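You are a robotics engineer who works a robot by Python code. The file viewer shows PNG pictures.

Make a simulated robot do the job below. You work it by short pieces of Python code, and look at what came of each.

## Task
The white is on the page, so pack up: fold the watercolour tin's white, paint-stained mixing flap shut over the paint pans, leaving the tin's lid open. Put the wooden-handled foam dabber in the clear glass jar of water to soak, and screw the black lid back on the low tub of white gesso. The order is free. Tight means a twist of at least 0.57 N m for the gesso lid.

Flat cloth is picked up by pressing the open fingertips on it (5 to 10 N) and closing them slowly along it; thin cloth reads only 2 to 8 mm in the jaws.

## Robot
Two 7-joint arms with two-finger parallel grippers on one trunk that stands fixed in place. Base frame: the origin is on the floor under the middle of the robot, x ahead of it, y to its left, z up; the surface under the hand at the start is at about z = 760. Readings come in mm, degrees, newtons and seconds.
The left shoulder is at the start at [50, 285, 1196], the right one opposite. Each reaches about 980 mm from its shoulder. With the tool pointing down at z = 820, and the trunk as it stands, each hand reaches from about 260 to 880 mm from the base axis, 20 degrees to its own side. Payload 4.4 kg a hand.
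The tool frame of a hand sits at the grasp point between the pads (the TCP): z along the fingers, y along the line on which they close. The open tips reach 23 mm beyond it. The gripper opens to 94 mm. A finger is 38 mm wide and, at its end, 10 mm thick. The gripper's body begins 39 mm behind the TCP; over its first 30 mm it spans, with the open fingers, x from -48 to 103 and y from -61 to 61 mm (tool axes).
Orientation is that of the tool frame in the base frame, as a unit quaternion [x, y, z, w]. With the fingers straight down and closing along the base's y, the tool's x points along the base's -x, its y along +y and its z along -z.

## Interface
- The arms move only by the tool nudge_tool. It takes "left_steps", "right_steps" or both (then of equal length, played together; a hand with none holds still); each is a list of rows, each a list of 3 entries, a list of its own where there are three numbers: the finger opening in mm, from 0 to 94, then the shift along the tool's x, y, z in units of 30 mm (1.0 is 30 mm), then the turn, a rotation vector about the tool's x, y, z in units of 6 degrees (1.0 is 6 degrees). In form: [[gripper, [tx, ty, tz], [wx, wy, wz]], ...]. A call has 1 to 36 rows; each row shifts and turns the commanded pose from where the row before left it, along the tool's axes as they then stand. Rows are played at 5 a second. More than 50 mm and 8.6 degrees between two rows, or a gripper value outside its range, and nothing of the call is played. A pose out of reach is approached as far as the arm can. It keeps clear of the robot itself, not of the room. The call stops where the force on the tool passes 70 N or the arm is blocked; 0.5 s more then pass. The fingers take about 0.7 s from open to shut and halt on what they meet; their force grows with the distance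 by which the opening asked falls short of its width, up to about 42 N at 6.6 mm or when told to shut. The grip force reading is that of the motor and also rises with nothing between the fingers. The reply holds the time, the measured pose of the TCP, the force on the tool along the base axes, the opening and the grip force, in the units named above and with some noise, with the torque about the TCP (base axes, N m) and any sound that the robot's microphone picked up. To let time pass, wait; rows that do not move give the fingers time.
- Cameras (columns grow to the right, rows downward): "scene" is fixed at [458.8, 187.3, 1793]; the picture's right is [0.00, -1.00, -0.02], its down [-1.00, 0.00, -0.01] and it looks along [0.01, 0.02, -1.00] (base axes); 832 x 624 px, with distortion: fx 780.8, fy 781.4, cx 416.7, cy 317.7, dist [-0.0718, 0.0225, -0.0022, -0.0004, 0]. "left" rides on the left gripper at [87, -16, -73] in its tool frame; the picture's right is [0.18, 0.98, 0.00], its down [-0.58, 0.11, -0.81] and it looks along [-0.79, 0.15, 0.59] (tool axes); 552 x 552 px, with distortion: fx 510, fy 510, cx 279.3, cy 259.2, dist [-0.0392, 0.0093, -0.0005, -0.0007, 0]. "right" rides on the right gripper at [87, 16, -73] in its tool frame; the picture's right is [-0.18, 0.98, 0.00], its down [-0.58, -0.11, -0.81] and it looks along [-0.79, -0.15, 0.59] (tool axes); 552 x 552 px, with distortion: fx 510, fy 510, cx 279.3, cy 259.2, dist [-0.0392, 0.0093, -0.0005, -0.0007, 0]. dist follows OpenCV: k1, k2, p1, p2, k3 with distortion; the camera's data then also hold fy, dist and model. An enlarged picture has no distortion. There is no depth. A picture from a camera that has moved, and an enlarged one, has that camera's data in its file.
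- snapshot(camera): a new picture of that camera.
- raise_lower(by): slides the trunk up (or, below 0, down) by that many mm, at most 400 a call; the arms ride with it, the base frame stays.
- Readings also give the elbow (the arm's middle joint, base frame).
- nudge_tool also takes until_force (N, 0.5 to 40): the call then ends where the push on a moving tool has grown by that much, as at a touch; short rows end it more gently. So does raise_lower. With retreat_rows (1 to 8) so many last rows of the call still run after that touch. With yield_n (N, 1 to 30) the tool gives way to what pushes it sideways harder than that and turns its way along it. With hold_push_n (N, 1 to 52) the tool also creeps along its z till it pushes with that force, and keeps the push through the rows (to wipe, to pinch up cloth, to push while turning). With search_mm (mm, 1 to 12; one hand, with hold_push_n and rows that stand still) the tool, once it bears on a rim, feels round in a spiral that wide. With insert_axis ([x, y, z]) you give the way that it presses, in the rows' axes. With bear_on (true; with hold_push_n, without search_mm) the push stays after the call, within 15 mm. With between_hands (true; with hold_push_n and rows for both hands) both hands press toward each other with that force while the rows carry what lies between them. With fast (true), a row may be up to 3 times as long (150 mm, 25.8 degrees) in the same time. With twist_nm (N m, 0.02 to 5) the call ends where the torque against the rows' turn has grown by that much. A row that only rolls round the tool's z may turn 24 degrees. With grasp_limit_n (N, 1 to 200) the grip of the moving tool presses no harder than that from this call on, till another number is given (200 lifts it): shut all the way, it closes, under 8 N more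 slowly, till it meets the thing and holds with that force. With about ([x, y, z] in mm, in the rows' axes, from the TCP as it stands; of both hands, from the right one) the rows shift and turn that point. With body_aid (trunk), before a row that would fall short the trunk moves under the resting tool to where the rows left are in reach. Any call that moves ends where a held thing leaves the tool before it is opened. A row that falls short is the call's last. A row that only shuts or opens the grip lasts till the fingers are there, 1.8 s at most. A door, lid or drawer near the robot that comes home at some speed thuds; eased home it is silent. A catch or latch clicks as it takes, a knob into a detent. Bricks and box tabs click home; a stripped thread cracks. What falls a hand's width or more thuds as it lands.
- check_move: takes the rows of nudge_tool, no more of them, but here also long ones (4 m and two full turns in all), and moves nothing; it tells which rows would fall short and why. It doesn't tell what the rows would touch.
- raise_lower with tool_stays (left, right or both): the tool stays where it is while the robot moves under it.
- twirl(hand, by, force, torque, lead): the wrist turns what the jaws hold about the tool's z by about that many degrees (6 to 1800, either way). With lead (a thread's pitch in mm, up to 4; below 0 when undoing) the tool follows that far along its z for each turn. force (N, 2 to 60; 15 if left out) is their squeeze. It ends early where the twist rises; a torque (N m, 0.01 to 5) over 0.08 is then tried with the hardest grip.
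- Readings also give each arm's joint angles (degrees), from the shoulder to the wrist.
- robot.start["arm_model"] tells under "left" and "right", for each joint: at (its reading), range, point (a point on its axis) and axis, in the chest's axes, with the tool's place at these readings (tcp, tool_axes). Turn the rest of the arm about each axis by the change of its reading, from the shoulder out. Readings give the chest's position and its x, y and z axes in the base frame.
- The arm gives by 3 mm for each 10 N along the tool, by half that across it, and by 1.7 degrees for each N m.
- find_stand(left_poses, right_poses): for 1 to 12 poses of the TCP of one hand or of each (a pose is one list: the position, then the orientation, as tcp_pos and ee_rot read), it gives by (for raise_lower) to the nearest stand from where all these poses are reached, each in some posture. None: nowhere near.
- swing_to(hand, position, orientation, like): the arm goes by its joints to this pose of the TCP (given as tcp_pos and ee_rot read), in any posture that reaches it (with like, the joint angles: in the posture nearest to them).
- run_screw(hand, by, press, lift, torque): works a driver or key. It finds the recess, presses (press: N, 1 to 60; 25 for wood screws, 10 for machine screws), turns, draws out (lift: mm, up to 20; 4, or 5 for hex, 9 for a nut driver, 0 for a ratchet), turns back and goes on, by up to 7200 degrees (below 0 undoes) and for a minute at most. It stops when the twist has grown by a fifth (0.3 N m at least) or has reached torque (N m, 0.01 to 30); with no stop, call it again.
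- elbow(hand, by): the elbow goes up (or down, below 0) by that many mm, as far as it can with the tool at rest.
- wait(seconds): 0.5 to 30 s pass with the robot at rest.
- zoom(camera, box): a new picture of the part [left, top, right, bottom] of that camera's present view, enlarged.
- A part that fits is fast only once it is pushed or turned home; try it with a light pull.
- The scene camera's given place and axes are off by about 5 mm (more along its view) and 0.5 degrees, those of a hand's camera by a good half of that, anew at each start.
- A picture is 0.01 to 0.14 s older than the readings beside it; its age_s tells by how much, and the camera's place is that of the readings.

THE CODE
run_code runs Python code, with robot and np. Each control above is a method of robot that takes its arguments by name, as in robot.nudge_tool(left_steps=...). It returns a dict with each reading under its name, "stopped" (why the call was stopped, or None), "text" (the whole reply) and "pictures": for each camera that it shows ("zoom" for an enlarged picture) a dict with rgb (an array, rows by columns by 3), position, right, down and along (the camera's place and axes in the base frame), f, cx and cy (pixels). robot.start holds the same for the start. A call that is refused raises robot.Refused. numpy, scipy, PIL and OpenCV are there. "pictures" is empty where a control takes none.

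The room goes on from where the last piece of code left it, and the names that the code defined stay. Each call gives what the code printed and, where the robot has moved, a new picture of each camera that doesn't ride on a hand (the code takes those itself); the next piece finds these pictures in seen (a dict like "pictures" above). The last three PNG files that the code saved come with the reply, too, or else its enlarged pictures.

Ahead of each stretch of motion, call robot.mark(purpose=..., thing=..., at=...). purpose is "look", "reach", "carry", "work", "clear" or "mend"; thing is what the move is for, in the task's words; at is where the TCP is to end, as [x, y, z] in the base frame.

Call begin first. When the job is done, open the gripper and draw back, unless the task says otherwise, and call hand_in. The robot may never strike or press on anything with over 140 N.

Request:
begin()

```text
The code runs in /workdir/runs/start0.
t: 0.0
left_tcp_pos: [481.7, 486.5, 1169.5]
left_ee_rot: [0.0, 1.0, 0.0, 0.0]
left_wrist_force: [0.2, 0.0, -0.3]
left_torque: [-0.02, 0.01, -0.01]
left_opening: 93.8
left_finger_force: 0.0
left_joint angles: [67.9, 73.6, -44.0, 111.4, 93.4, -115.2, 36.0]
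left_elbow: [177.6, 685.2, 1160.0]
right_tcp_pos: [621.2, -52.8, 1125.0]
right_ee_rot: [0.0, 1.0, 0.0, -0.001]
right_wrist_force: [0.6, 0.3, 0.5]
right_torque: [0.01, -0.01, 0.01]
right_opening: 93.9
right_finger_force: 0.0
right_joint angles: [90.1, 19.4, -77.4, 86.9, -90.6, 102.6, -112.5]
right_elbow: [452.5, -405.1, 1198.0]
trunk travel left (down, up): [-275.0, 288.0]
chest position: [0.4, -0.3, 1194.9]
chest axes: [[1.0, 0.0, 0.0], [0.0, 1.0, 0.0], [0.0, 0.0, 1.0]]
at 0 s; pictures: scene
```

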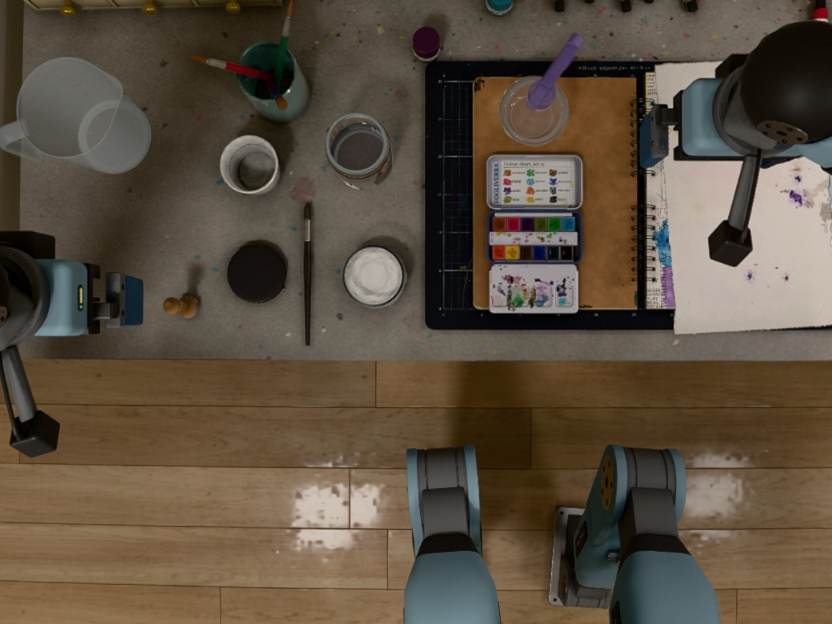

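```python
from PIL import Image
import cv2, json
print(robot.start.keys())
print(robot.start['arm_model'])
def save(p,name):
    Image.fromarray(np.asarray(p['rgb']).astype(np.uint8)).save(name)
def info(p):
    return {k:(np.round(v,4).tolist() if k not in('rgb','model') else None) for k,v in p.items() if k!='rgb'}
S0=robot.start['pictures']['scene']
print(info(S0))
z1=robot.zoom(camera='scene',box=[140,190,420,400])['pictures']['zoom']
z2=robot.zoom(camera='scene',box=[440,130,640,330])['pictures']['zoom']
z3=robot.zoom(camera='scene',box=[200,30,420,220])['pictures']['zoom']
save(z1,'z1.png');save(z2,'z2.png');save(z3,'z3.png')
print(info(z1))
```

```text
dict_keys(['stopped', 'text', 't', 'left_tcp_pos', 'left_ee_rot', 'left_wrist_force', 'left_torque', 'left_opening', 'left_finger_force', 'left_joint angles', 'left_elbow', 'right_tcp_pos', 'right_ee_rot', 'right_wrist_force', 'right_torque', 'right_opening', 'right_finger_force', 'right_joint angles', 'right_elbow', 'trunk travel left (down, up)', 'chest position', 'chest axes', 'pictures', 'arm_model'])
{'left': {'at': [67.89, 73.65, -44.02, 111.42, 93.35, -115.17, 36.04], 'range': [[-66.0, 170.0], [-23.0, 147.0], [-147.0, 147.0], [2.0, 144.0], [-164.0, 164.0], [-115.0, 115.0], [-172.0, 172.0]], 'point': [[50.0, 209.4, 0.0], [50.0, 285.0, 0.0], [82.9, 405.9, -13.4], [177.3, 684.1, -36.2], [282.3, 632.4, 19.3], [481.4, 487.5, 134.9], [481.4, 487.5, 79.9]], 'axis': [[0.0, -1.0, 0.0], [0.3764, 0.0, 0.9264], [-0.2608, -0.9596, 0.106], [0.3776, -0.2024, -0.9036], [-0.7319, 0.5326, -0.4252], [-0.5884, -0.8086, 0.0], [0.0001, -0.0001, 1.0]], 'slides': [False, False, False, False, False, False, False], 'tcp': [481.4, 487.5, -27.1], 'tool_axes': [[-1.0, 0.0, 0.0001], [0.0, 1.0, 0.0001], [-0.0001, 0.0001, -1.0]]}, 'right':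 {'at': [90.08, 19.39, -77.44, 86.89, -90.62, 102.57, -112.55], 'range': [[-66.0, 170.0], [-23.0, 147.0], [-147.0, 147.0], [2.0, 144.0], [-164.0, 164.0], [-115.0, 115.0], [-172.0, 172.0]], 'point': [[50.0, -209.4, 0.0], [50.0, -285.0, 0.0], [168.9, -326.8, 0.2], [452.7, -406.0, 4.9], [519.1, -298.2, 32.6], [620.9, -53.1, 91.8], [620.9, -53.1, 36.8]], 'axis': [[0.0, -1.0, 0.0], [0.0014, 0.0, -1.0], [0.9433, -0.3319, 0.0013], [-0.0735, -0.2052, 0.976], [0.3743, 0.9014, 0.2177], [-0.9235, 0.3835, 0.0], [0.0, 0.0001, -1.0]], 'slides': [False, False, False, False, False, False, False], 'tcp': [620.9, -53.0, -70.2], 'tool_axes': [[-1.0, 0.0, 0.0], [0.0, 1.0, 0.0001], [0.0, 0.0001, -1.0]]}}
{'position': [458.8, 187.3, 1793.0], 'right': [0.0, -0.9998, -0.0208], 'down': [-1.0, 0.0002, -0.0088], 'along': [0.0088, 0.0208, -0.9997], 'f': 780.8, 'cx': 416.7, 'cy': 317.7, 'fy': 781.4, 'dist': [-0.0718, 0.0225, -0.0022, -0.0004, 0.0], 'model': None, 'age_s': 0.075}
{'position': [458.8, 187.3, 1793.0], 'right': [0.0, -0.9998, -0.0208], 'down': [-1.0, 0.0002, -0.0088], 'along': [0.0088, 0.0208, -0.9997], 'f': 2297.8, 'cx': 822.1, 'cy': 380.1, 'age_s': 0.075}
at 0 s; pictures: z1.png, z2.png, z3.png
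```

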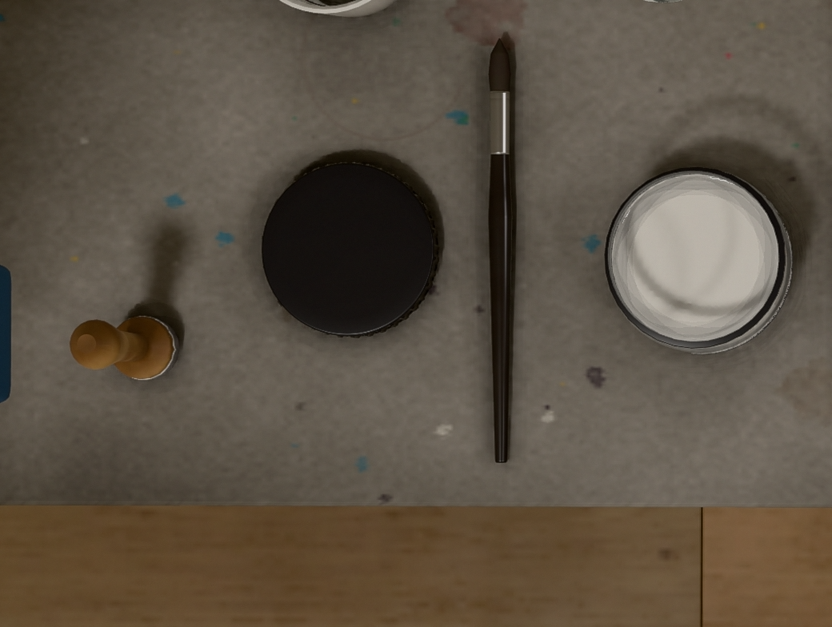

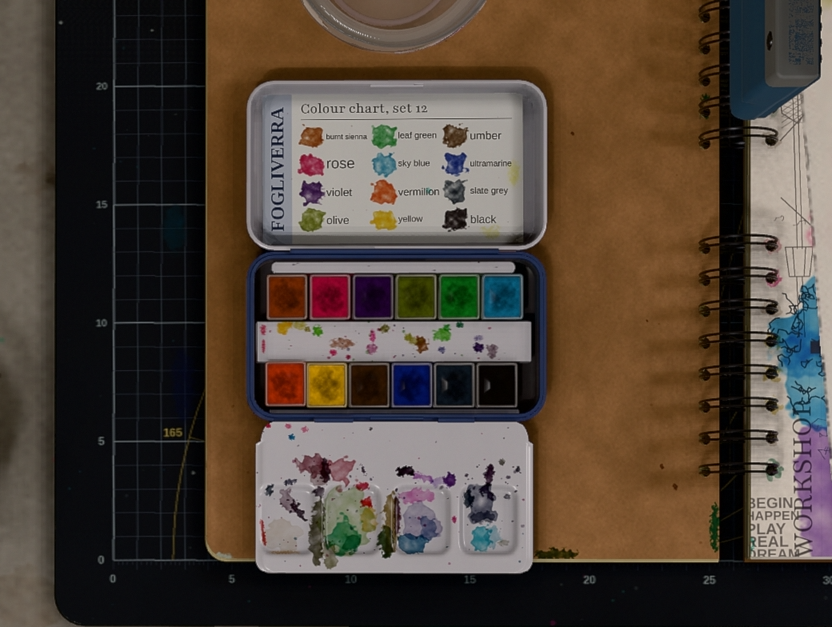

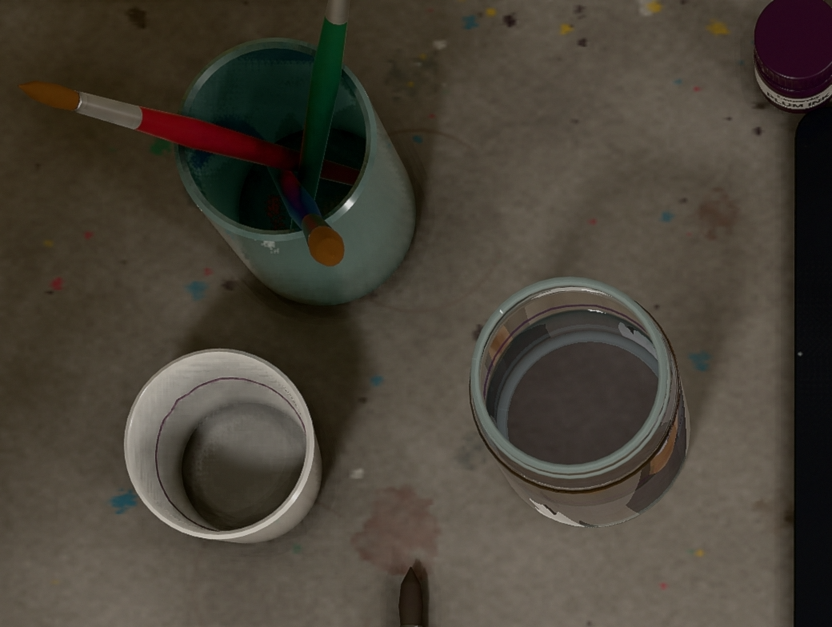

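```python
L0=robot.snapshot(camera='left')['pictures']['left']
R0=robot.snapshot(camera='right')['pictures']['right']
save(L0,'L0.png');save(R0,'R0.png')
print(info(L0));print(info(R0))
```

```text
{'position': [392.5, 470.3, 1242.7], 'right': [-0.1836, 0.983, 0.0001], 'down': [0.5819, 0.1087, 0.8061], 'along': [0.7924, 0.148, -0.5919], 'f': 510.0, 'cx': 279.3, 'cy': 259.2, 'fy': 510.0, 'dist': [-0.0392, 0.0093, -0.0005, -0.0007, 0.0], 'model': None, 'age_s': 0.048}
{'position': [534.5, -37.5, 1198.9], 'right': [0.1842, 0.9829, 0.0007], 'down': [0.5821, -0.1097, 0.8057], 'along': [0.7919, -0.1481, -0.5923], 'f': 510.0, 'cx': 279.3, 'cy': 259.2, 'fy': 510.0, 'dist': [-0.0392, 0.0093, -0.0005, -0.0007, 0.0], 'model': None, 'age_s': 0.045}
at 0 s; pictures: L0.png, R0.png
```

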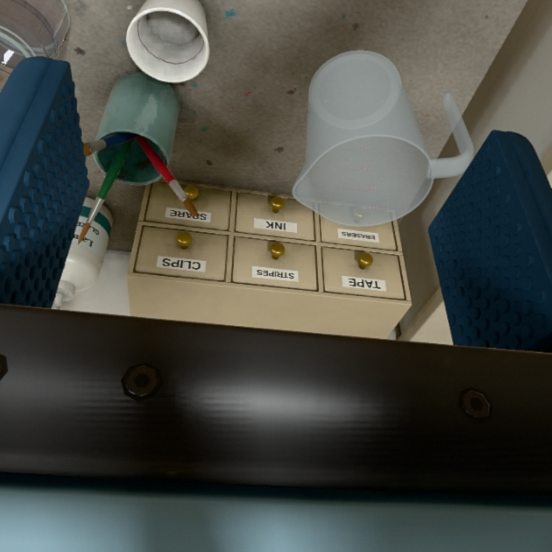

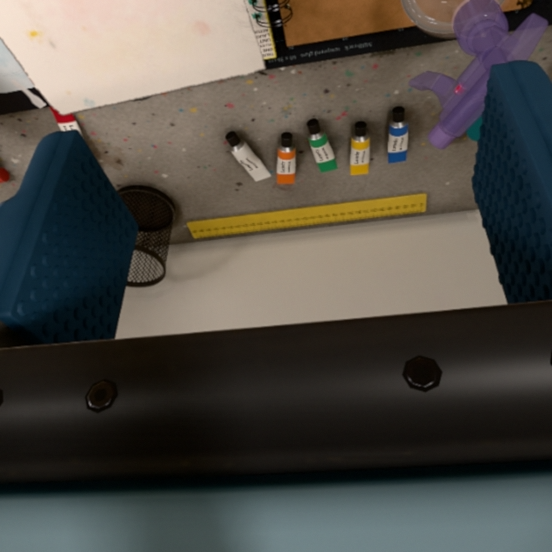

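```python
from scipy.spatial.transform import Rotation as Rot
def ray(p,u,v):
    K=np.array([[p['f'],0,p['cx']],[0,p.get('fy',p['f']),p['cy']],[0,0,1.]])
    d=np.array(p.get('dist',[0,0,0,0,0]),float)
    x,y=cv2.undistortPoints(np.array([[[u,v]]],float),K,d)[0,0]
    r=x*np.array(p['right'])+y*np.array(p['down'])+np.array(p['along'])
    return np.array(p['position'],float), r/np.linalg.norm(r)
def atz(p,u,v,z):
    o,r=ray(p,u,v); return o+r*(z-o[2])/r[2]
def proj(p,X):
    X=np.atleast_2d(np.array(X,float))-np.array(p['position'])
    c=np.stack([X@np.array(p['right']),X@np.array(p['down']),X@np.array(p['along'])],1)
    K=np.array([[p['f'],0,p['cx']],[0,p.get('fy',p['f']),p['cy']],[0,0,1.]])
    d=np.array(p.get('dist',[0,0,0,0,0]),float)
    return cv2.projectPoints(c,np.zeros(3),np.zeros(3),K,d)[0][:,0]
def tri(*obs):
    A=np.zeros((3,3));b=np.zeros(3);rs=[]
    for p,u,v in obs:
        o,r=ray(p,u,v);M=np.eye(3)-np.outer(r,r);A+=M;b+=M@o;rs.append((o,M))
    X=np.linalg.solve(A,b)
    return X,[round(float(np.linalg.norm(M@(X-o))),1) for o,M in rs]
def zoom(cam,box,name=None,gamma=1.0):
    p=robot.zoom(camera=cam,box=box)['pictures']['zoom']
    if name:
        im=(255*(np.asarray(p['rgb'])/255.)**gamma).astype(np.uint8)
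        Image.fromarray(im).save(name)
    return p
zd=zoom('scene',[140,260,240,335],'zd.png',0.7)
zl=zoom('scene',[205,230,315,312],'zl.png',0.5)
zg=zoom('scene',[320,235,430,317],'zg.png',0.7)
for z in (zd,zl,zg): print(info(z))
```

```text
{'position': [458.8, 187.3, 1793.0], 'right': [0.0, -0.9998, -0.0208], 'down': [-1.0, 0.0002, -0.0088], 'along': [0.0088, 0.0208, -0.9997], 'f': 6381.6, 'cx': 2280.5, 'cy': 478.1, 'age_s': 0.075}
{'position': [458.8, 187.3, 1793.0], 'right': [0.0, -0.9998, -0.0208], 'down': [-1.0, 0.0002, -0.0088], 'along': [0.0088, 0.0208, -0.9997], 'f': 5849.8, 'cx': 1594.5, 'cy': 663.9, 'age_s': 0.075}
{'position': [458.8, 187.3, 1793.0], 'right': [0.0, -0.9998, -0.0208], 'down': [-1.0, 0.0002, -0.0088], 'along': [0.0088, 0.0208, -0.9997], 'f': 5898.5, 'cx': 731.1, 'cy': 628.4, 'age_s': 0.075}
at 0 s; pictures: zd.png, zl.png, zg.png
```

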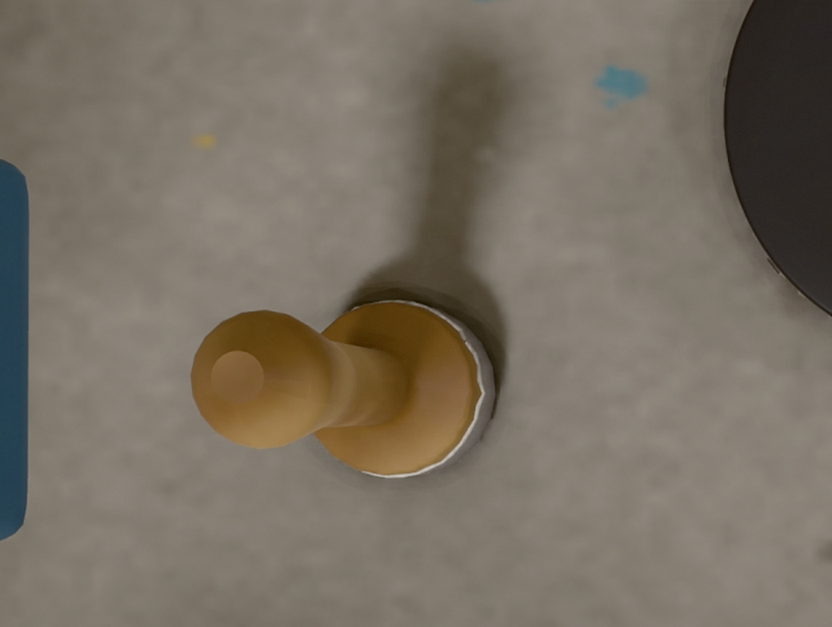

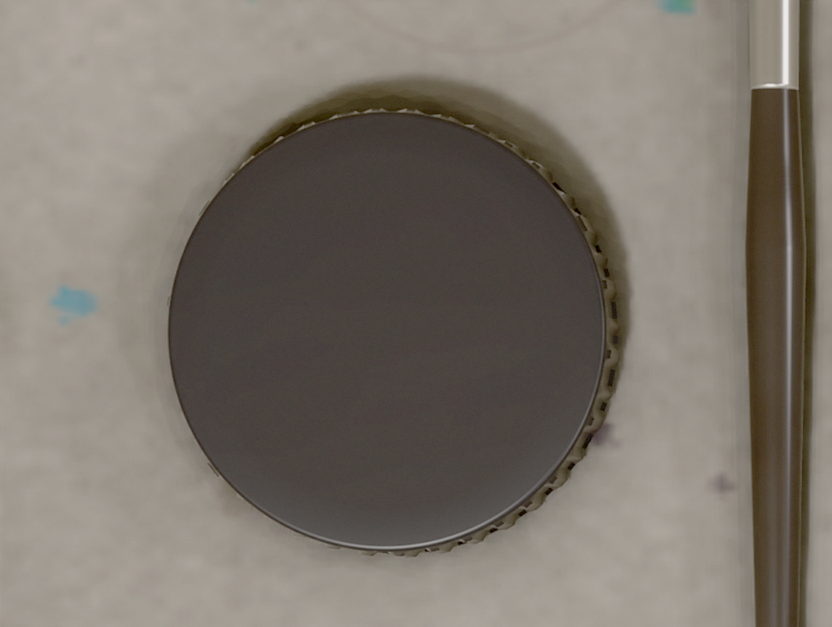

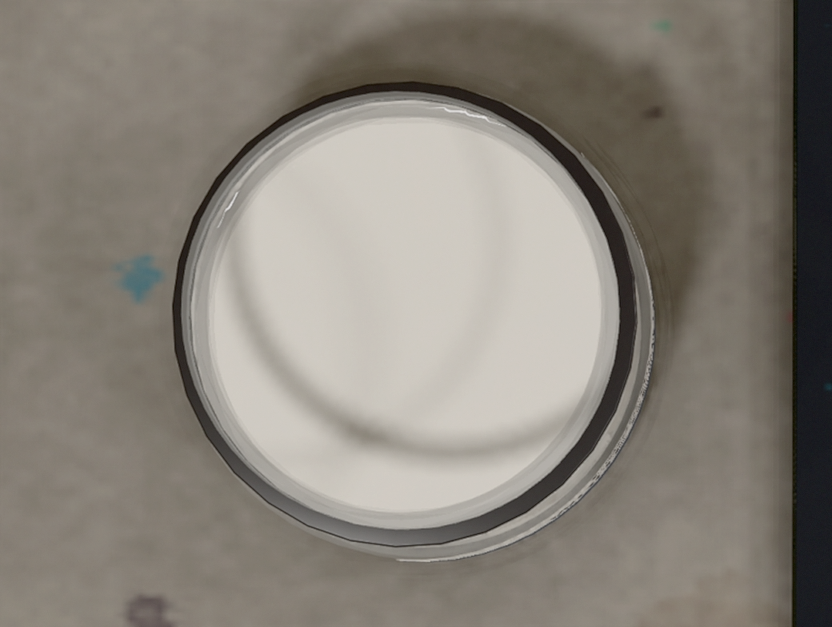

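```python
b=atz(zd,406,390,760);print('dabber base',b, 'dia',178/6381.6*1033)
for z in (810,820,830,840,850): print(z,atz(zd,237,376,z))
for z in (765,770,775,780): print('disc',z,atz(zd,394,388,z))
for z in (770,775,780): print('lid',z,atz(zl,387,330,z),437/5849.8*(1793-z))
print('lid base',atz(zl,402,333,760))
for z in (800,810,820): print('tub',z,atz(zg,404,314,z),462/5898.5*(1793-z))
print('tub base',atz(zg,428,333,760))
zj=zoom('scene',[305,100,425,200],'zj.png',0.7)
zf=zoom('scene',[475,235,595,325],'zf.png',0.7)
print(info(zj),info(zf))
for z in (840,850,860,870): print('jar',z,atz(z3,571,378,z),194/z3['f']*(1793-z))
print('jar base',atz(z3,590,430,760))
zz=zoom('scene',[470,20,620,160],'zz.png',0.7)
```

```text
dabber base [482.30480473 514.28684334 760.        ] dia 28.813150307133007
810 [483.35188812 524.85116017 810.        ]
820 [483.10212323 521.41727248 820.        ]
830 [482.85235835 517.98338479 830.        ]
840 [482.60259347 514.54949709 840.        ]
850 [482.35282858 511.1156094  850.        ]
disc 765 [482.51632892 514.66324699 765.        ]
disc 770 [482.40097713 513.07101329 770.        ]
disc 775 [482.28562533 511.4787796  775.        ]
disc 780 [482.17027354 509.88654591 780.        ]
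lid 770 [526.53927264 420.87966956 770.        ] 76.42158706280557
lid 775 [526.20819115 419.73802894 775.        ] 76.04807001948784
lid 780 [525.87710967 418.59638833 780.        ] 75.67455297617012
lid base [526.66501458 420.48765582 760.        ]
tub 800 [520.58575906 263.14520766 800.        ] 77.77672289565145
tub 810 [519.96354598 262.38140899 810.        ] 76.99347291684327
tub 820 [519.3413329  261.61761032 820.        ] 76.2102229380351
tub base [519.73384842 261.98225907 760.        ]
{'position': [458.8, 187.3, 1793.0], 'right': [0.0, -0.9998, -0.0208], 'down': [-1.0, 0.0002, -0.0088], 'along': [0.0088, 0.0208, -0.9997], 'f': 4854.5, 'cx': 739.1, 'cy': 1359.0, 'age_s': 0.075} {'position': [458.8, 187.3, 1793.0], 'right': [0.0, -0.9998, -0.0208], 'down': [-1.0, 0.0002, -0.0088], 'along': [0.0088, 0.0208, -0.9997], 'f': 5381.2, 'cx': -402.3, 'cy': 573.5, 'age_s': 0.075}
jar 840 [680.85539868 280.99574453 840.        ] 72.92887854522505
jar 850 [678.52533154 280.01257827 850.        ] 72.16362273677568
jar 860 [676.1952644  279.02941201 860.        ] 71.3983669283263
jar 870 [673.86519725 278.04624575 870.        ] 70.63311111987693
jar base [678.15061654 281.06303394 760.        ]
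at 0 s; pictures: zj.png, zf.png, zz.png
```

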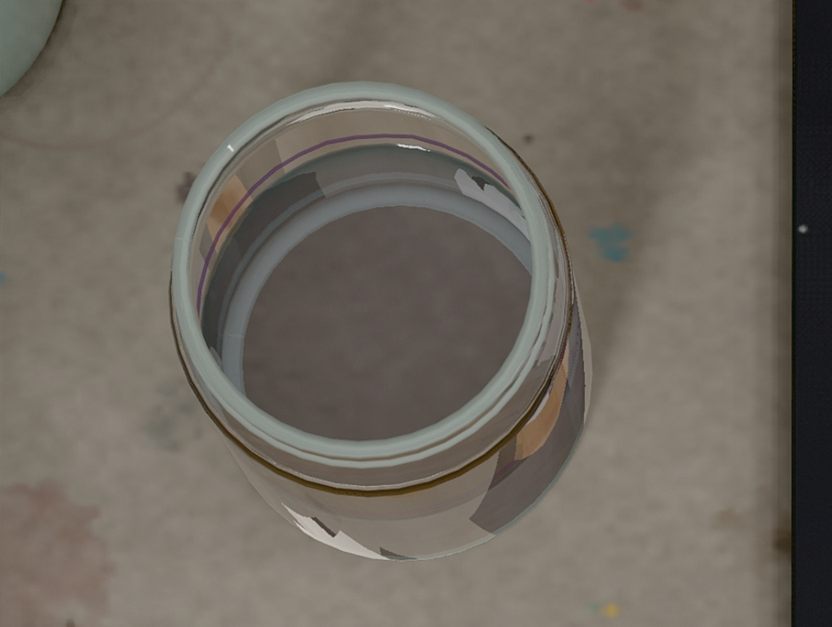

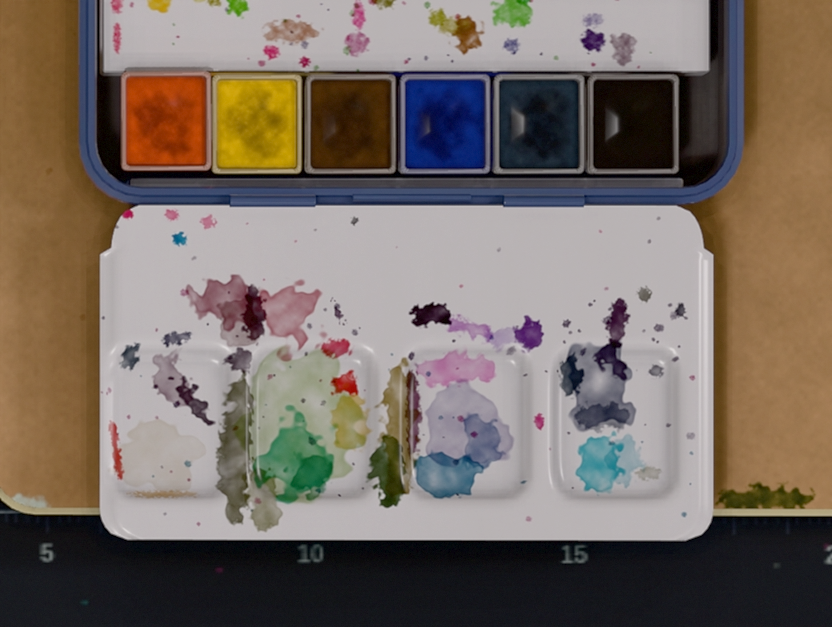

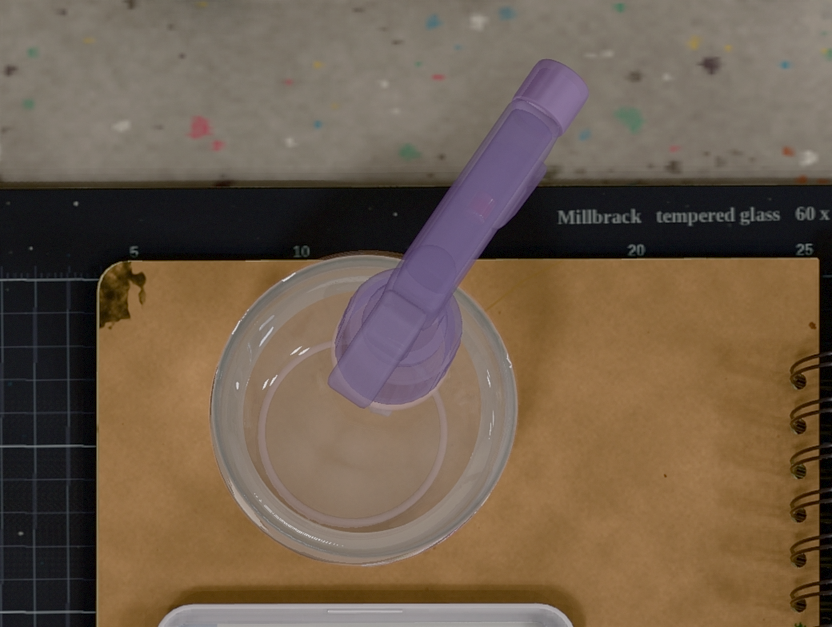

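```python
from scipy.spatial.transform import Slerp
from scipy.optimize import least_squares
ST={'r':robot.start}
def pose(h,r=None):
    r=r or ST['r']
    return np.array(r[h+'_tcp_pos'],float), Rot.from_quat(r[h+'_ee_rot'])
def Rdown(psi):
    a=np.radians(psi);x=np.array([np.cos(a),np.sin(a),0]);z=np.array([0,0,-1.]);return Rot.from_matrix(np.stack([x,np.cross(z,x),z],1))
def rows_from(p,R,seq):
    rows=[]
    for g,q,Q in seq:
        t=R.inv().apply(np.array(q)-p)/30; w=np.degrees((R.inv()*Q).as_rotvec())/6
        rows.append([float(g),[float(v) for v in t],[float(v) for v in w]]); p=np.array(q,float);R=Q
    return rows
def ease(n,a=0.3):
    t=(np.arange(n)+.5)/n; v=np.minimum(1,np.minimum(t,1-t)/a); v=np.sin(v*np.pi/2); return np.cumsum(v)/v.sum()
def bez(P,s):
    P=[np.array(p,float) for p in P]
    while len(P)>1: P=[(1-s)*a+s*b for a,b in zip(P[:-1],P[1:])]
    return P[0]
def path(p0,R0,ctrl,R1,g0,g1,vmax=40,wmax=7.5,nmin=2):
    P=[p0]+list(ctrl); ss=np.linspace(0,1,400); pts=np.array([bez(P,s) for s in ss])
    L=np.r_[0,np.cumsum(np.linalg.norm(np.diff(pts,axis=0),axis=1))]
    rv=(R0.inv()*R1).as_rotvec(); ang=np.degrees(np.linalg.norm(rv))
    n=nmin
    while True:
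        e=ease(n); d=np.diff(np.r_[0,e]).max()
        if d*L[-1]<=vmax and d*ang<=wmax: break
        n+=1
    out=[]
    for s in e:
        q=np.array([np.interp(s*L[-1],L,pts[:,i]) for i in range(3)]) if L[-1]>1e-6 else p0
        out.append((g0+(g1-g0)*s,q,R0*Rot.from_rotvec(rv*s)))
    return out
CMD={h:pose(h) for h in('left','right')}
def show(r,h):
    print('t',r['t'],'stopped',r['stopped']);
    for k in('tcp_pos','ee_rot','wrist_force','torque','opening','finger_force','joint angles','elbow'): print(' ',h,k,r[h+'_'+k])
    print('  chest',r['chest position'])
def go(h,seq,**kw):
    p,R=CMD[h]; r=robot.nudge_tool(**{h+'_steps':rows_from(p,R,seq)},**kw); ST['r']=r
    CMD[h]=(np.array(seq[-1][1],float),seq[-1][2])
    pm,Rm=pose(h,r)
    if r['stopped'] or np.linalg.norm(pm-CMD[h][0])>4: CMD[h]=(pm,Rm); print('CMD reset to measured'); print(r['text'])
    else: show(r,h)
    return r
def chk(h,seq):
    p,R=CMD[h]; r=robot.check_move(**{h+'_steps':rows_from(p,R,seq)}); print(r['text']); return r
# cross-checks
print('blue brush tip',tri((z3,326,245),(L0,88,148)))
print('red brush tip',tri((z3,22,89),(L0,197,216)))
print('white cup rim centre',tri((z3,219,444),(L0,168,45)))
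print('nozzle',tri((zz,562,72),(R0,437,143)))
seq=path(*CMD['left'],[[478,520,965]],Rdown(110),94,94)
print(len(seq)); r=chk('left',seq); print(r.keys())
zh=zoom('scene',[620,10,832,280],'zh.png',0.6)
zh2=zoom('scene',[0,220,160,470],'zh2.png',0.6)
```

```text
blue brush tip (array([713.39627733, 361.64455229, 905.88943911]), [0.8, 0.8])
red brush tip (array([760.58135037, 461.20605124, 928.53938051]), [0.5, 0.5])
white cup rim centre (array([660.47172497, 418.99898272, 817.63336813]), [0.9, 0.9])
nozzle (array([779.9025597 ,  25.36331767, 932.44901889]), [0.2, 0.2])
12
every row is in reach
dict_keys(['stopped', 'text', 'every row is in reach', 'pictures'])
at 0 s; pictures: scene, zh.png, zh2.png
```

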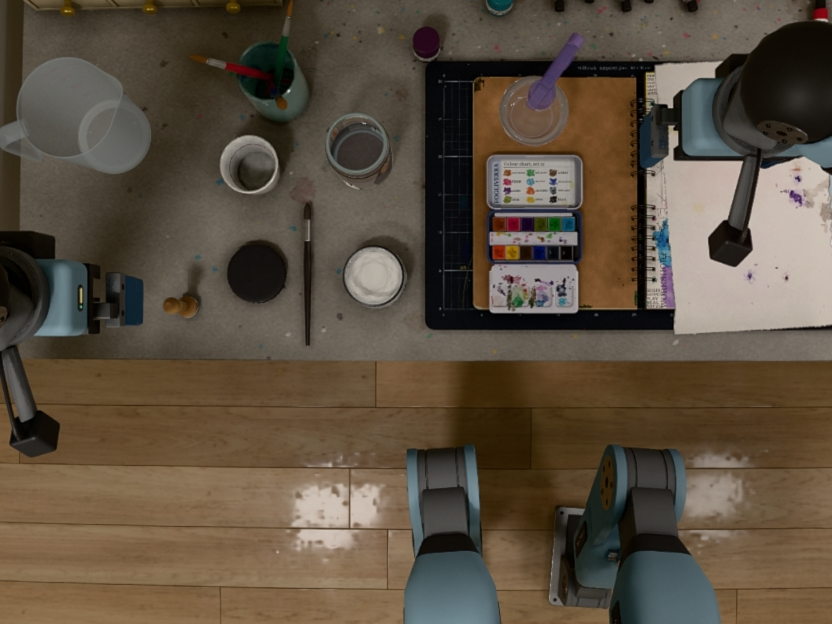

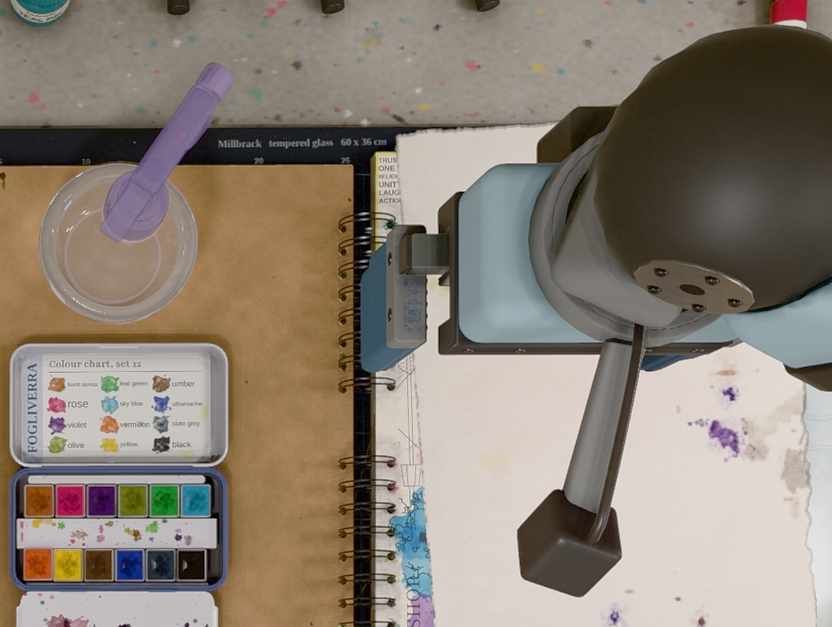

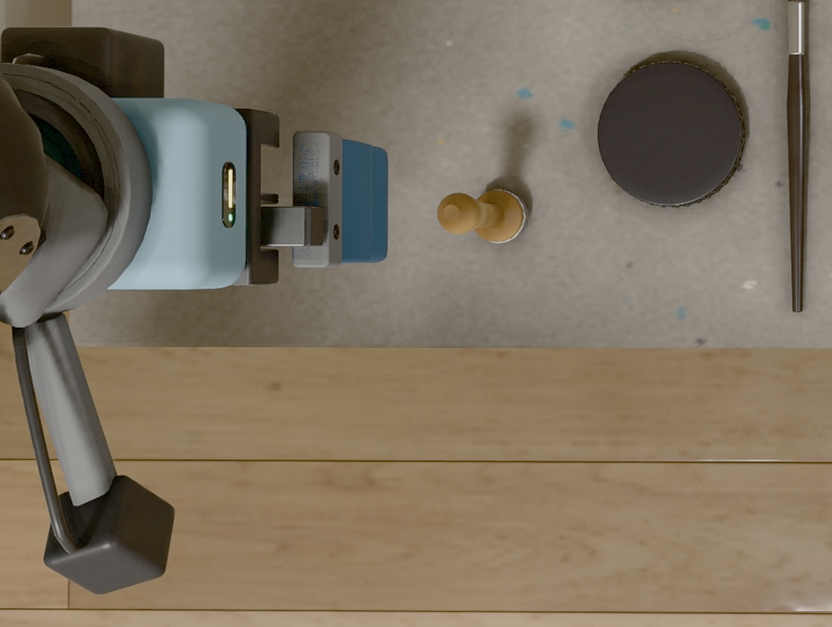

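```python
robot.mark(purpose='reach',thing='wooden-handled foam dabber',at=[482,514,850])
seq=path(*CMD['left'],[[482,514,945]],Rdown(110),94,94)
r=go('left',seq)
print(r['text'])
L1=robot.snapshot(camera='left')['pictures']['left'];save(L1,'L1.png');print(info(L1))
```

```text
t 2.9 stopped None
  left tcp_pos [480.9, 514.3, 944.5]
  left ee_rot [0.572, 0.82, 0.0, -0.001]
  left wrist_force [0.4, 0.4, 0.4]
  left torque [-0.02, 0.01, 0.02]
  left opening 93.8
  left finger_force 0.1
  left joint angles [49.7, 79.8, -57.9, 111.2, 81.1, -85.3, -40.1]
  left elbow [125.8, 694.3, 1141.0]
  chest [0.6, -0.3, 1194.5]
t: 2.9
left_tcp_pos: [480.9, 514.3, 944.5]
left_ee_rot: [0.572, 0.82, 0.0, -0.001]
left_wrist_force: [0.4, 0.4, 0.4]
left_torque: [-0.02, 0.01, 0.02]
left_opening: 93.8
left_finger_force: 0.1
left_joint angles: [49.7, 79.8, -57.9, 111.2, 81.1, -85.3, -40.1]
left_elbow: [125.8, 694.3, 1141.0]
right_tcp_pos: [621.2, -52.9, 1125.0]
right_ee_rot: [0.0, 1.0, 0.0, -0.001]
right_wrist_force: [1.0, 0.1, -0.7]
right_torque: [-0.01, 0.03, -0.01]
right_opening: 93.9
right_finger_force: 0.0
right_joint angles: [90.2, 19.4, -77.4, 86.8, -90.5, 102.7, -112.6]
right_elbow: [452.5, -406.4, 1199.8]
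left joints allow a turn about the tool's z of: [130.0, -210.0]
trunk travel left (down, up): [-275.0, 288.0]
chest position: [0.6, -0.3, 1194.5]
chest axes: [[1.0, 0.0, 0.0], [0.0, 1.0, 0.0001], [0.0, -0.0001, 1.0]]
{'position': [436.1, 591.9, 1018.1], 'right': [0.8599, 0.5105, -0.002], 'down': [0.3039, -0.5088, 0.8054], 'along': [0.4102, -0.6932, -0.5927], 'f': 510.0, 'cx': 279.3, 'cy': 259.2, 'fy': 510.0, 'dist': [-0.0392, 0.0093, -0.0005, -0.0007, 0.0], 'model': None, 'age_s': 0.021}
at 3 s; pictures: scene, L1.png
```

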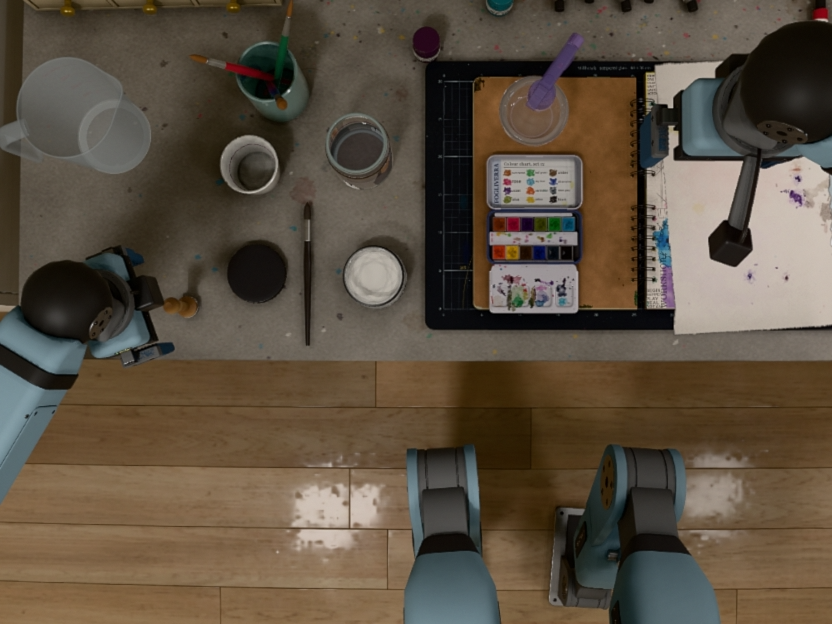

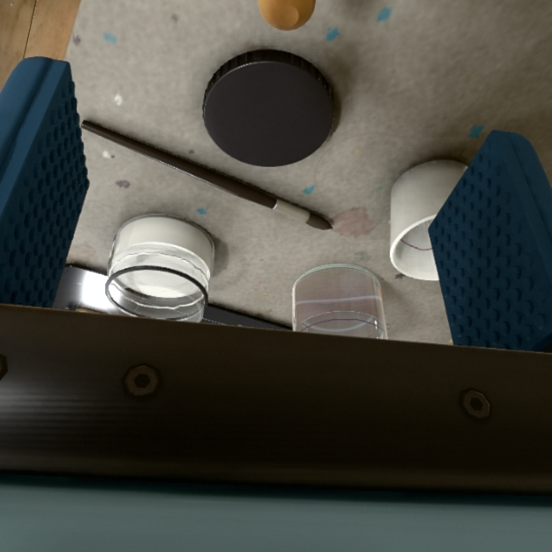

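```python
a1=zoom('left',[95,195,235,335],'a1.png',0.7)
a2=zoom('left',[185,0,365,180],'a2.png',0.6)
a3=zoom('left',[270,160,450,340],'a3.png',0.7)
for a in (a1,a2,a3): print(a['rgb'].shape,info(a))
```

```text
(552, 552, 3) {'position': [436.1, 591.9, 1018.1], 'right': [0.8599, 0.5105, -0.002], 'down': [0.3039, -0.5088, 0.8054], 'along': [0.4102, -0.6932, -0.5927], 'f': 1997.1, 'cx': 725.4, 'cy': 252.9, 'age_s': 0.021}
(552, 552, 3) {'position': [436.1, 591.9, 1018.1], 'right': [0.8599, 0.5105, -0.002], 'down': [0.3039, -0.5088, 0.8054], 'along': [0.4102, -0.6932, -0.5927], 'f': 1542.3, 'cx': 288.7, 'cy': 791.6, 'age_s': 0.021}
(552, 552, 3) {'position': [436.1, 591.9, 1018.1], 'right': [0.8599, 0.5105, -0.002], 'down': [0.3039, -0.5088, 0.8054], 'along': [0.4102, -0.6932, -0.5927], 'f': 1554.3, 'cx': 28.3, 'cy': 304.1, 'age_s': 0.021}
at 3 s; pictures: a1.png, a2.png, a3.png
```

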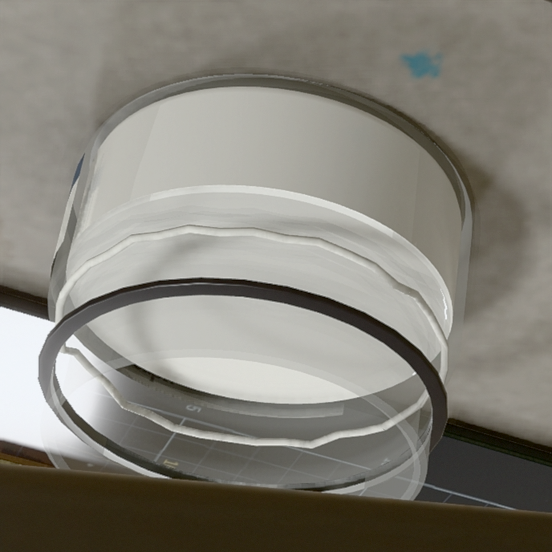

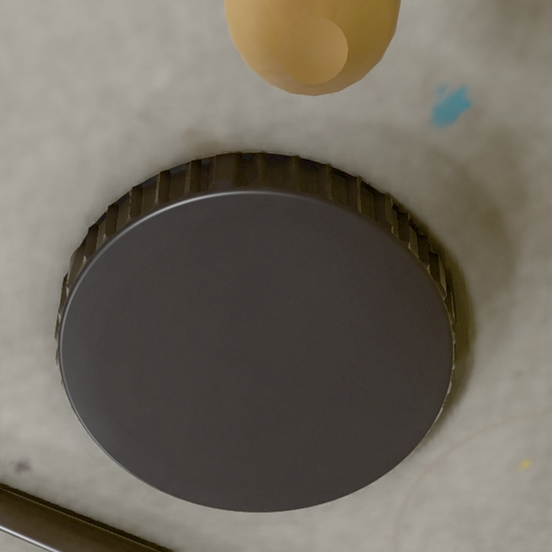

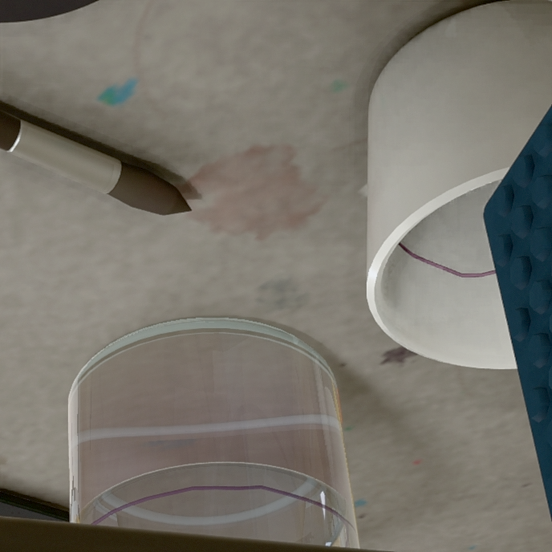

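```python
pairs=[((z1,175,201),(L1,384,14)),((z1,225,238),(a2,451,106)),((z1,458,118),(a3,118,93)),((z1,592,243),(a1,422,65)),((z1,444,430),(L1,118,99)),((z1,596,377),(L1,123,184)),((z1,362,464),(L1,110,38)),((z1,354,101),(a2,525,464))]
for a,b in pairs: print(tri(a,b))
print('knob top',tri((zd,237,376),(a2,314,50)))
def circ(c,r,n=360):
    t=np.linspace(0,2*np.pi,n,endpoint=False); return np.stack([c[0]+r*np.cos(t),c[1]+r*np.sin(t),np.full(n,c[2])],1)
def fitcirc(obs,x0,fix={}):
    names=['x','y','z','r']; free=[i for i,n in enumerate(names) if n not in fix]
    def full(v):
        f=np.array(x0,float); f[free]=v
        for k,val in fix.items(): f[names.index(k)]=val
        return f
    def res(v):
        f=full(v);out=[]
        for p,pts in obs:
            for u,w in pts:
                X=atz(p,u,w,f[2]); out.append(np.hypot(X[0]-f[0],X[1]-f[1])-f[3])
        return out
    s=least_squares(res,np.array(x0,float)[free]); return np.round(full(s.x),2),round(float(np.sqrt(np.mean(s.fun**2))),2)
lid_s=(zl,[(169,330),(387,112),(606,330),(387,549),(232,176),(541,485)])
lid_h=(a2,[(60,350),(258,191),(454,345),(258,512),(120,233),(400,236),(120,465),(400,460)])
print('lid top',fitcirc([lid_s,lid_h],[526,420,772,38]))
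ring_s=(zg,[(173,314),(404,82),(635,314),(404,546)])
ring_h=(a1,[(39,365),(205,278),(447,408),(100,298),(350,309),(100,456),(400,476)])
print('ring',fitcirc([ring_s,ring_h],[520,262,810,38]))
def overlay(p,items,name,gamma=0.7,scale=1):
    im=(255*(np.asarray(p['rgb'])/255.)**gamma).astype(np.uint8).copy()
    if scale!=1: im=cv2.resize(im,None,fx=scale,fy=scale,interpolation=cv2.INTER_CUBIC)
    for X,col in items:
        for u,v in proj(p,X):
            if abs(u)<5000 and abs(v)<5000: cv2.circle(im,(int(round((u+.5)*scale-.5)),int(round((v+.5)*scale-.5))),1,col,-1)
    Image.fromarray(im).save(name)
```

```text
(array([550.18608595, 502.3376608 , 760.62618162]), [1.4, 1.4])
(array([533.6017556 , 479.49178267, 760.59809075]), [1.5, 1.5])
(array([587.67552691, 373.80835763, 761.04915207]), [1.6, 1.6])
(array([531.26459069, 312.92221993, 760.44795039]), [1.6, 1.6])
(array([446.92596349, 379.59682896, 759.50875895]), [1.5, 1.5])
(array([470.96075697, 310.85406414, 760.27526   ]), [1.7, 1.7])
(array([431.55775408, 416.57929864, 759.93155675]), [1.5, 1.5])
(array([595.23279595, 420.95634348, 761.13998784]), [1.4, 1.4])
knob top (array([483.91197662, 513.54114314, 844.47802526]), [1.5, 1.5])
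lid top (array([528.32, 420.63, 771.11,  38.52]), 1.23)
ring (array([521.96, 262.75, 812.46,  38.99]), 1.27)
at 3 s; pictures: none, as the robot has not moved
```

```python
seq=path(*CMD['left'],[[484.5,513.7,900],[484.5,513.7,851]],Rdown(110),94,44,vmax=26)
r=go('left',seq)
L2=robot.snapshot(camera='left')['pictures']['left'];save(L2,'L2.png');print(info(L2))
b1=zoom('left',[150,0,450,300],'b1.png',0.7)
```

```text
t 4.3 stopped None
  left tcp_pos [482.8, 515.1, 849.2]
  left ee_rot [0.573, 0.82, -0.002, -0.002]
  left wrist_force [-0.5, 0.9, -0.3]
  left torque [-0.03, 0.05, 0.0]
  left opening 44.4
  left finger_force 0.2
  left joint angles [42.8, 76.0, -61.6, 106.3, 74.9, -76.3, -40.5]
  left elbow [139.4, 689.8, 1114.4]
  chest [0.7, -0.1, 1194.5]
{'position': [438.1, 591.6, 923.2], 'right': [0.8603, 0.5099, -0.0036], 'down': [0.3047, -0.5082, 0.8055], 'along': [0.4088, -0.6941, -0.5926], 'f': 510.0, 'cx': 279.3, 'cy': 259.2, 'fy': 510.0, 'dist': [-0.0392, 0.0093, -0.0005, -0.0007, 0.0], 'model': None, 'age_s': 0.05}
at 4 s; pictures: scene, L2.png, b1.png
```

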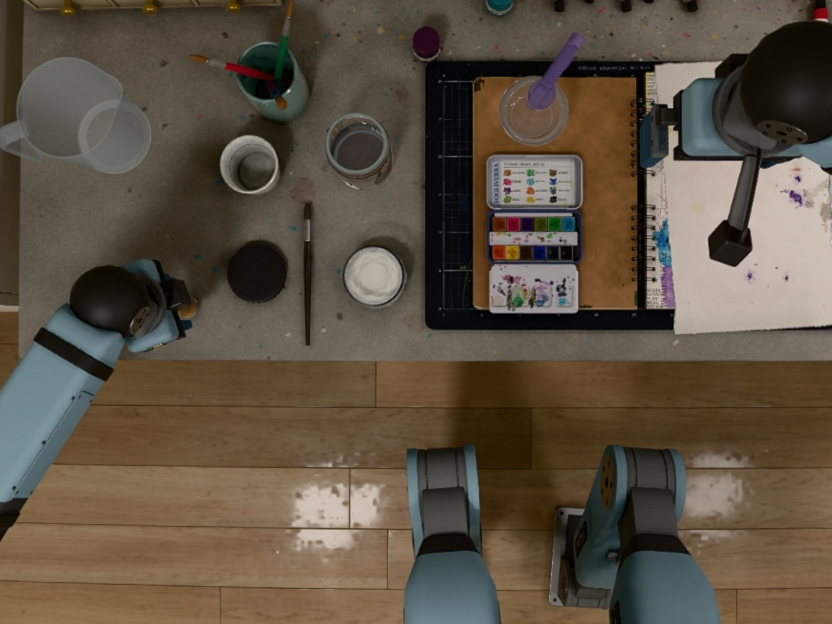

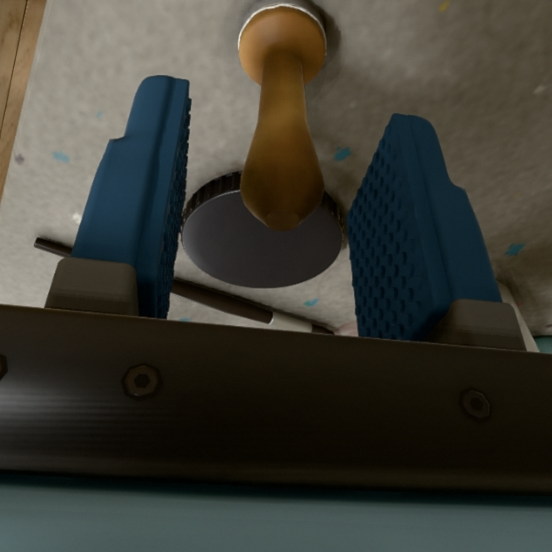

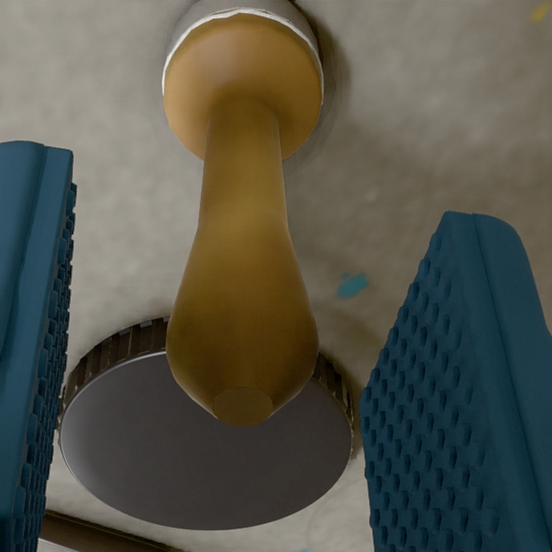

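```python
X,e=tri((zd,237,376),(a2,314,50),(b1,243,405)); print(X,e)
X2,e=tri((a2,314,50),(b1,243,405)); print(X2,e)
X3,e=tri((zd,237,376),(b1,243,405)); print(X3,e)
p,R=pose('left')
for x in (X,X2,X3): print('tool',R.inv().apply(x-p))
def intool(pic,p,R):
    q={k:v for k,v in pic.items()}
    q['position']=R.inv().apply(np.array(pic['position'])-p)
    for k in('right','down','along'): q[k]=R.inv().apply(pic[k])
    return q
T2=intool(L2,p,R); print(info(T2))
def aty(pp,u,v,y):
    o,r=ray(pp,u,v); return o+r*(y-o[1])/r[1]
def atx(pp,u,v,x):
    o,r=ray(pp,u,v); return o+r*(x-o[0])/r[0]
# finger tip corners by the change of opening
def fing(uv94,uv44,sgn):
    A=dict(T2);A['position']=T2['position']-np.array([0,sgn*(93.8-44.4)/2,0])
    return tri((A,*uv94),(T2,*uv44))
print('R near tip',fing((492,130),(393,113),1))
print('R far tip',fing((428,230),(348,212),1))
print('L near tip',fing((69,62),(189,80),-1))
c1=zoom('left',[30,50,230,250],'c1.png',0.6)
c2=zoom('left',[320,90,520,290],'c2.png',0.6)
```

```text
[484.16477536 513.64359984 844.76952706] [1.8, 1.2, 0.6]
[484.99878459 513.9695966  844.91821836] [0.3, 0.3]
[483.58919034 513.43455568 844.80601688] [1.2, 1.2]
tool [-1.84121996  0.80548368  4.42424104]
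tool [-1.82169754  1.6998905   4.27058659]
tool [-1.83958765  0.19292163  4.39116298]
{'position': [87.278, -16.0842, -73.8255], 'right': [0.183, 0.9832, -0.0017], 'down': [-0.5812, 0.1069, -0.8067], 'along': [-0.7929, 0.1485, 0.591], 'f': 510.0, 'cx': 279.3, 'cy': 259.2, 'fy': 510.0, 'dist': [-0.0392, 0.0093, -0.0005, -0.0007, 0.0], 'model': None, 'age_s': 0.05}
R near tip (array([19.88494054, 22.86564317, 20.93092104]), [0.1, 0.1])
R far tip (array([-15.97062864,  22.71432098,  20.82253349]), [1.1, 1.1])
L near tip (array([ 20.21962547, -23.01708974,  20.89861035]), [0.0, 0.0])
at 4 s; pictures: c1.png, c2.png
```

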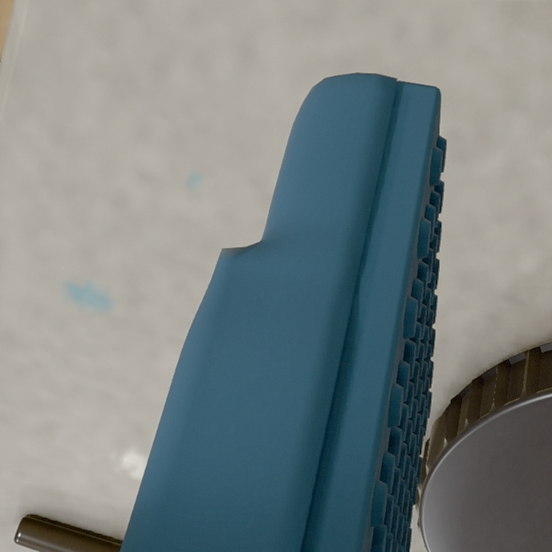

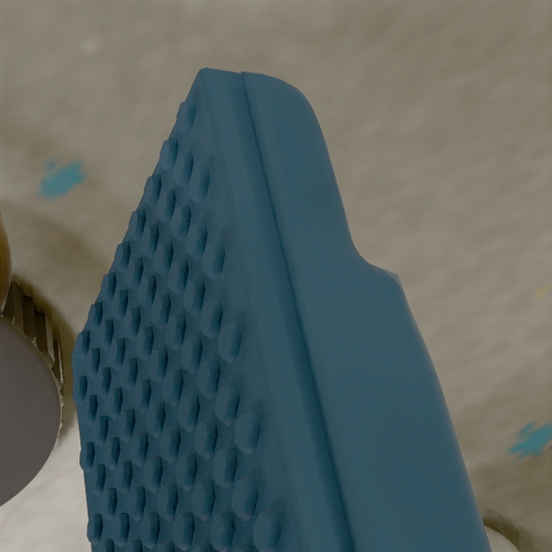

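```python
Tc2=intool(c2,p,R)
for uv in [(203,69),(305,95),(358,258),(398,275),(480,520)]: print(uv,np.round(atx(Tc2,*uv,19.5),1))
CMD['left']=pose('left'); p,R=CMD['left']
q=p+R.apply([-2.2,1.4,0])
r=go('left',[(32,q,R),(0,q,R),(0,q,R)],grasp_limit_n=14)
L3=robot.snapshot(camera='left')['pictures']['left'];save(L3,'L3.png')
base_s=(zj,[(397,560),(591,385),(500,530),(565,465),(320,543)])
base_h=(a3,[(205,318),(130,333),(280,330),(90,360),(320,357)])
print('jar base',fitcirc([base_s,base_h],[680,281,760.5,40],fix={'z':761}))
print('jar base s',fitcirc([base_s],[680,281,760.5,40],fix={'z':761}))
rim_in=(zj,[(194,268),(363,99),(533,268),(363,439)])
rim_out=(zj,[(174,268),(363,82),(551,268),(363,457)])
for z in (845,855,865,875): print(z,fitcirc([rim_in],[680,281,z,33],fix={'z':z}),fitcirc([rim_out],[680,281,z,33],fix={'z':z}))
```

```text
(203, 69) [19.5 23.4 21.4]
(305, 95) [19.5 32.2 20.1]
(358, 258) [19.5 32.9  1.1]
(398, 275) [19.5 35.9 -0.1]
(480, 520) [ 19.5  36.5 -22.4]
t 6.5 stopped None
  left tcp_pos [485.9, 512.8, 848.7]
  left ee_rot [0.573, 0.82, 0.001, 0.002]
  left wrist_force [-0.5, 0.3, -0.5]
  left torque [-0.02, -0.01, 0.0]
  left opening 19.7
  left finger_force 11.9
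  left joint angles [42.9, 75.7, -61.5, 106.4, 74.5, -76.1, -40.2]
  left elbow [138.4, 688.7, 1111.5]
  chest [0.6, -0.2, 1194.5]
jar base (array([679.63, 278.76, 761.  ,  39.02]), 1.84)
jar base s (array([679.66, 281.39, 761.  ,  41.27]), 0.07)
845 (array([680.87, 280.7 , 845.  ,  33.34]), 0.05) (array([680.78, 280.9 , 845.  ,  36.93]), 0.1)
855 (array([678.53, 279.71, 855.  ,  32.99]), 0.05) (array([678.44, 279.91, 855.  ,  36.54]), 0.09)
865 (array([676.19, 278.73, 865.  ,  32.64]), 0.05) (array([676.1 , 278.93, 865.  ,  36.15]), 0.09)
875 (array([673.85, 277.74, 875.  ,  32.29]), 0.05) (array([673.75, 277.94, 875.  ,  35.76]), 0.09)
at 7 s; pictures: scene, L3.png
```

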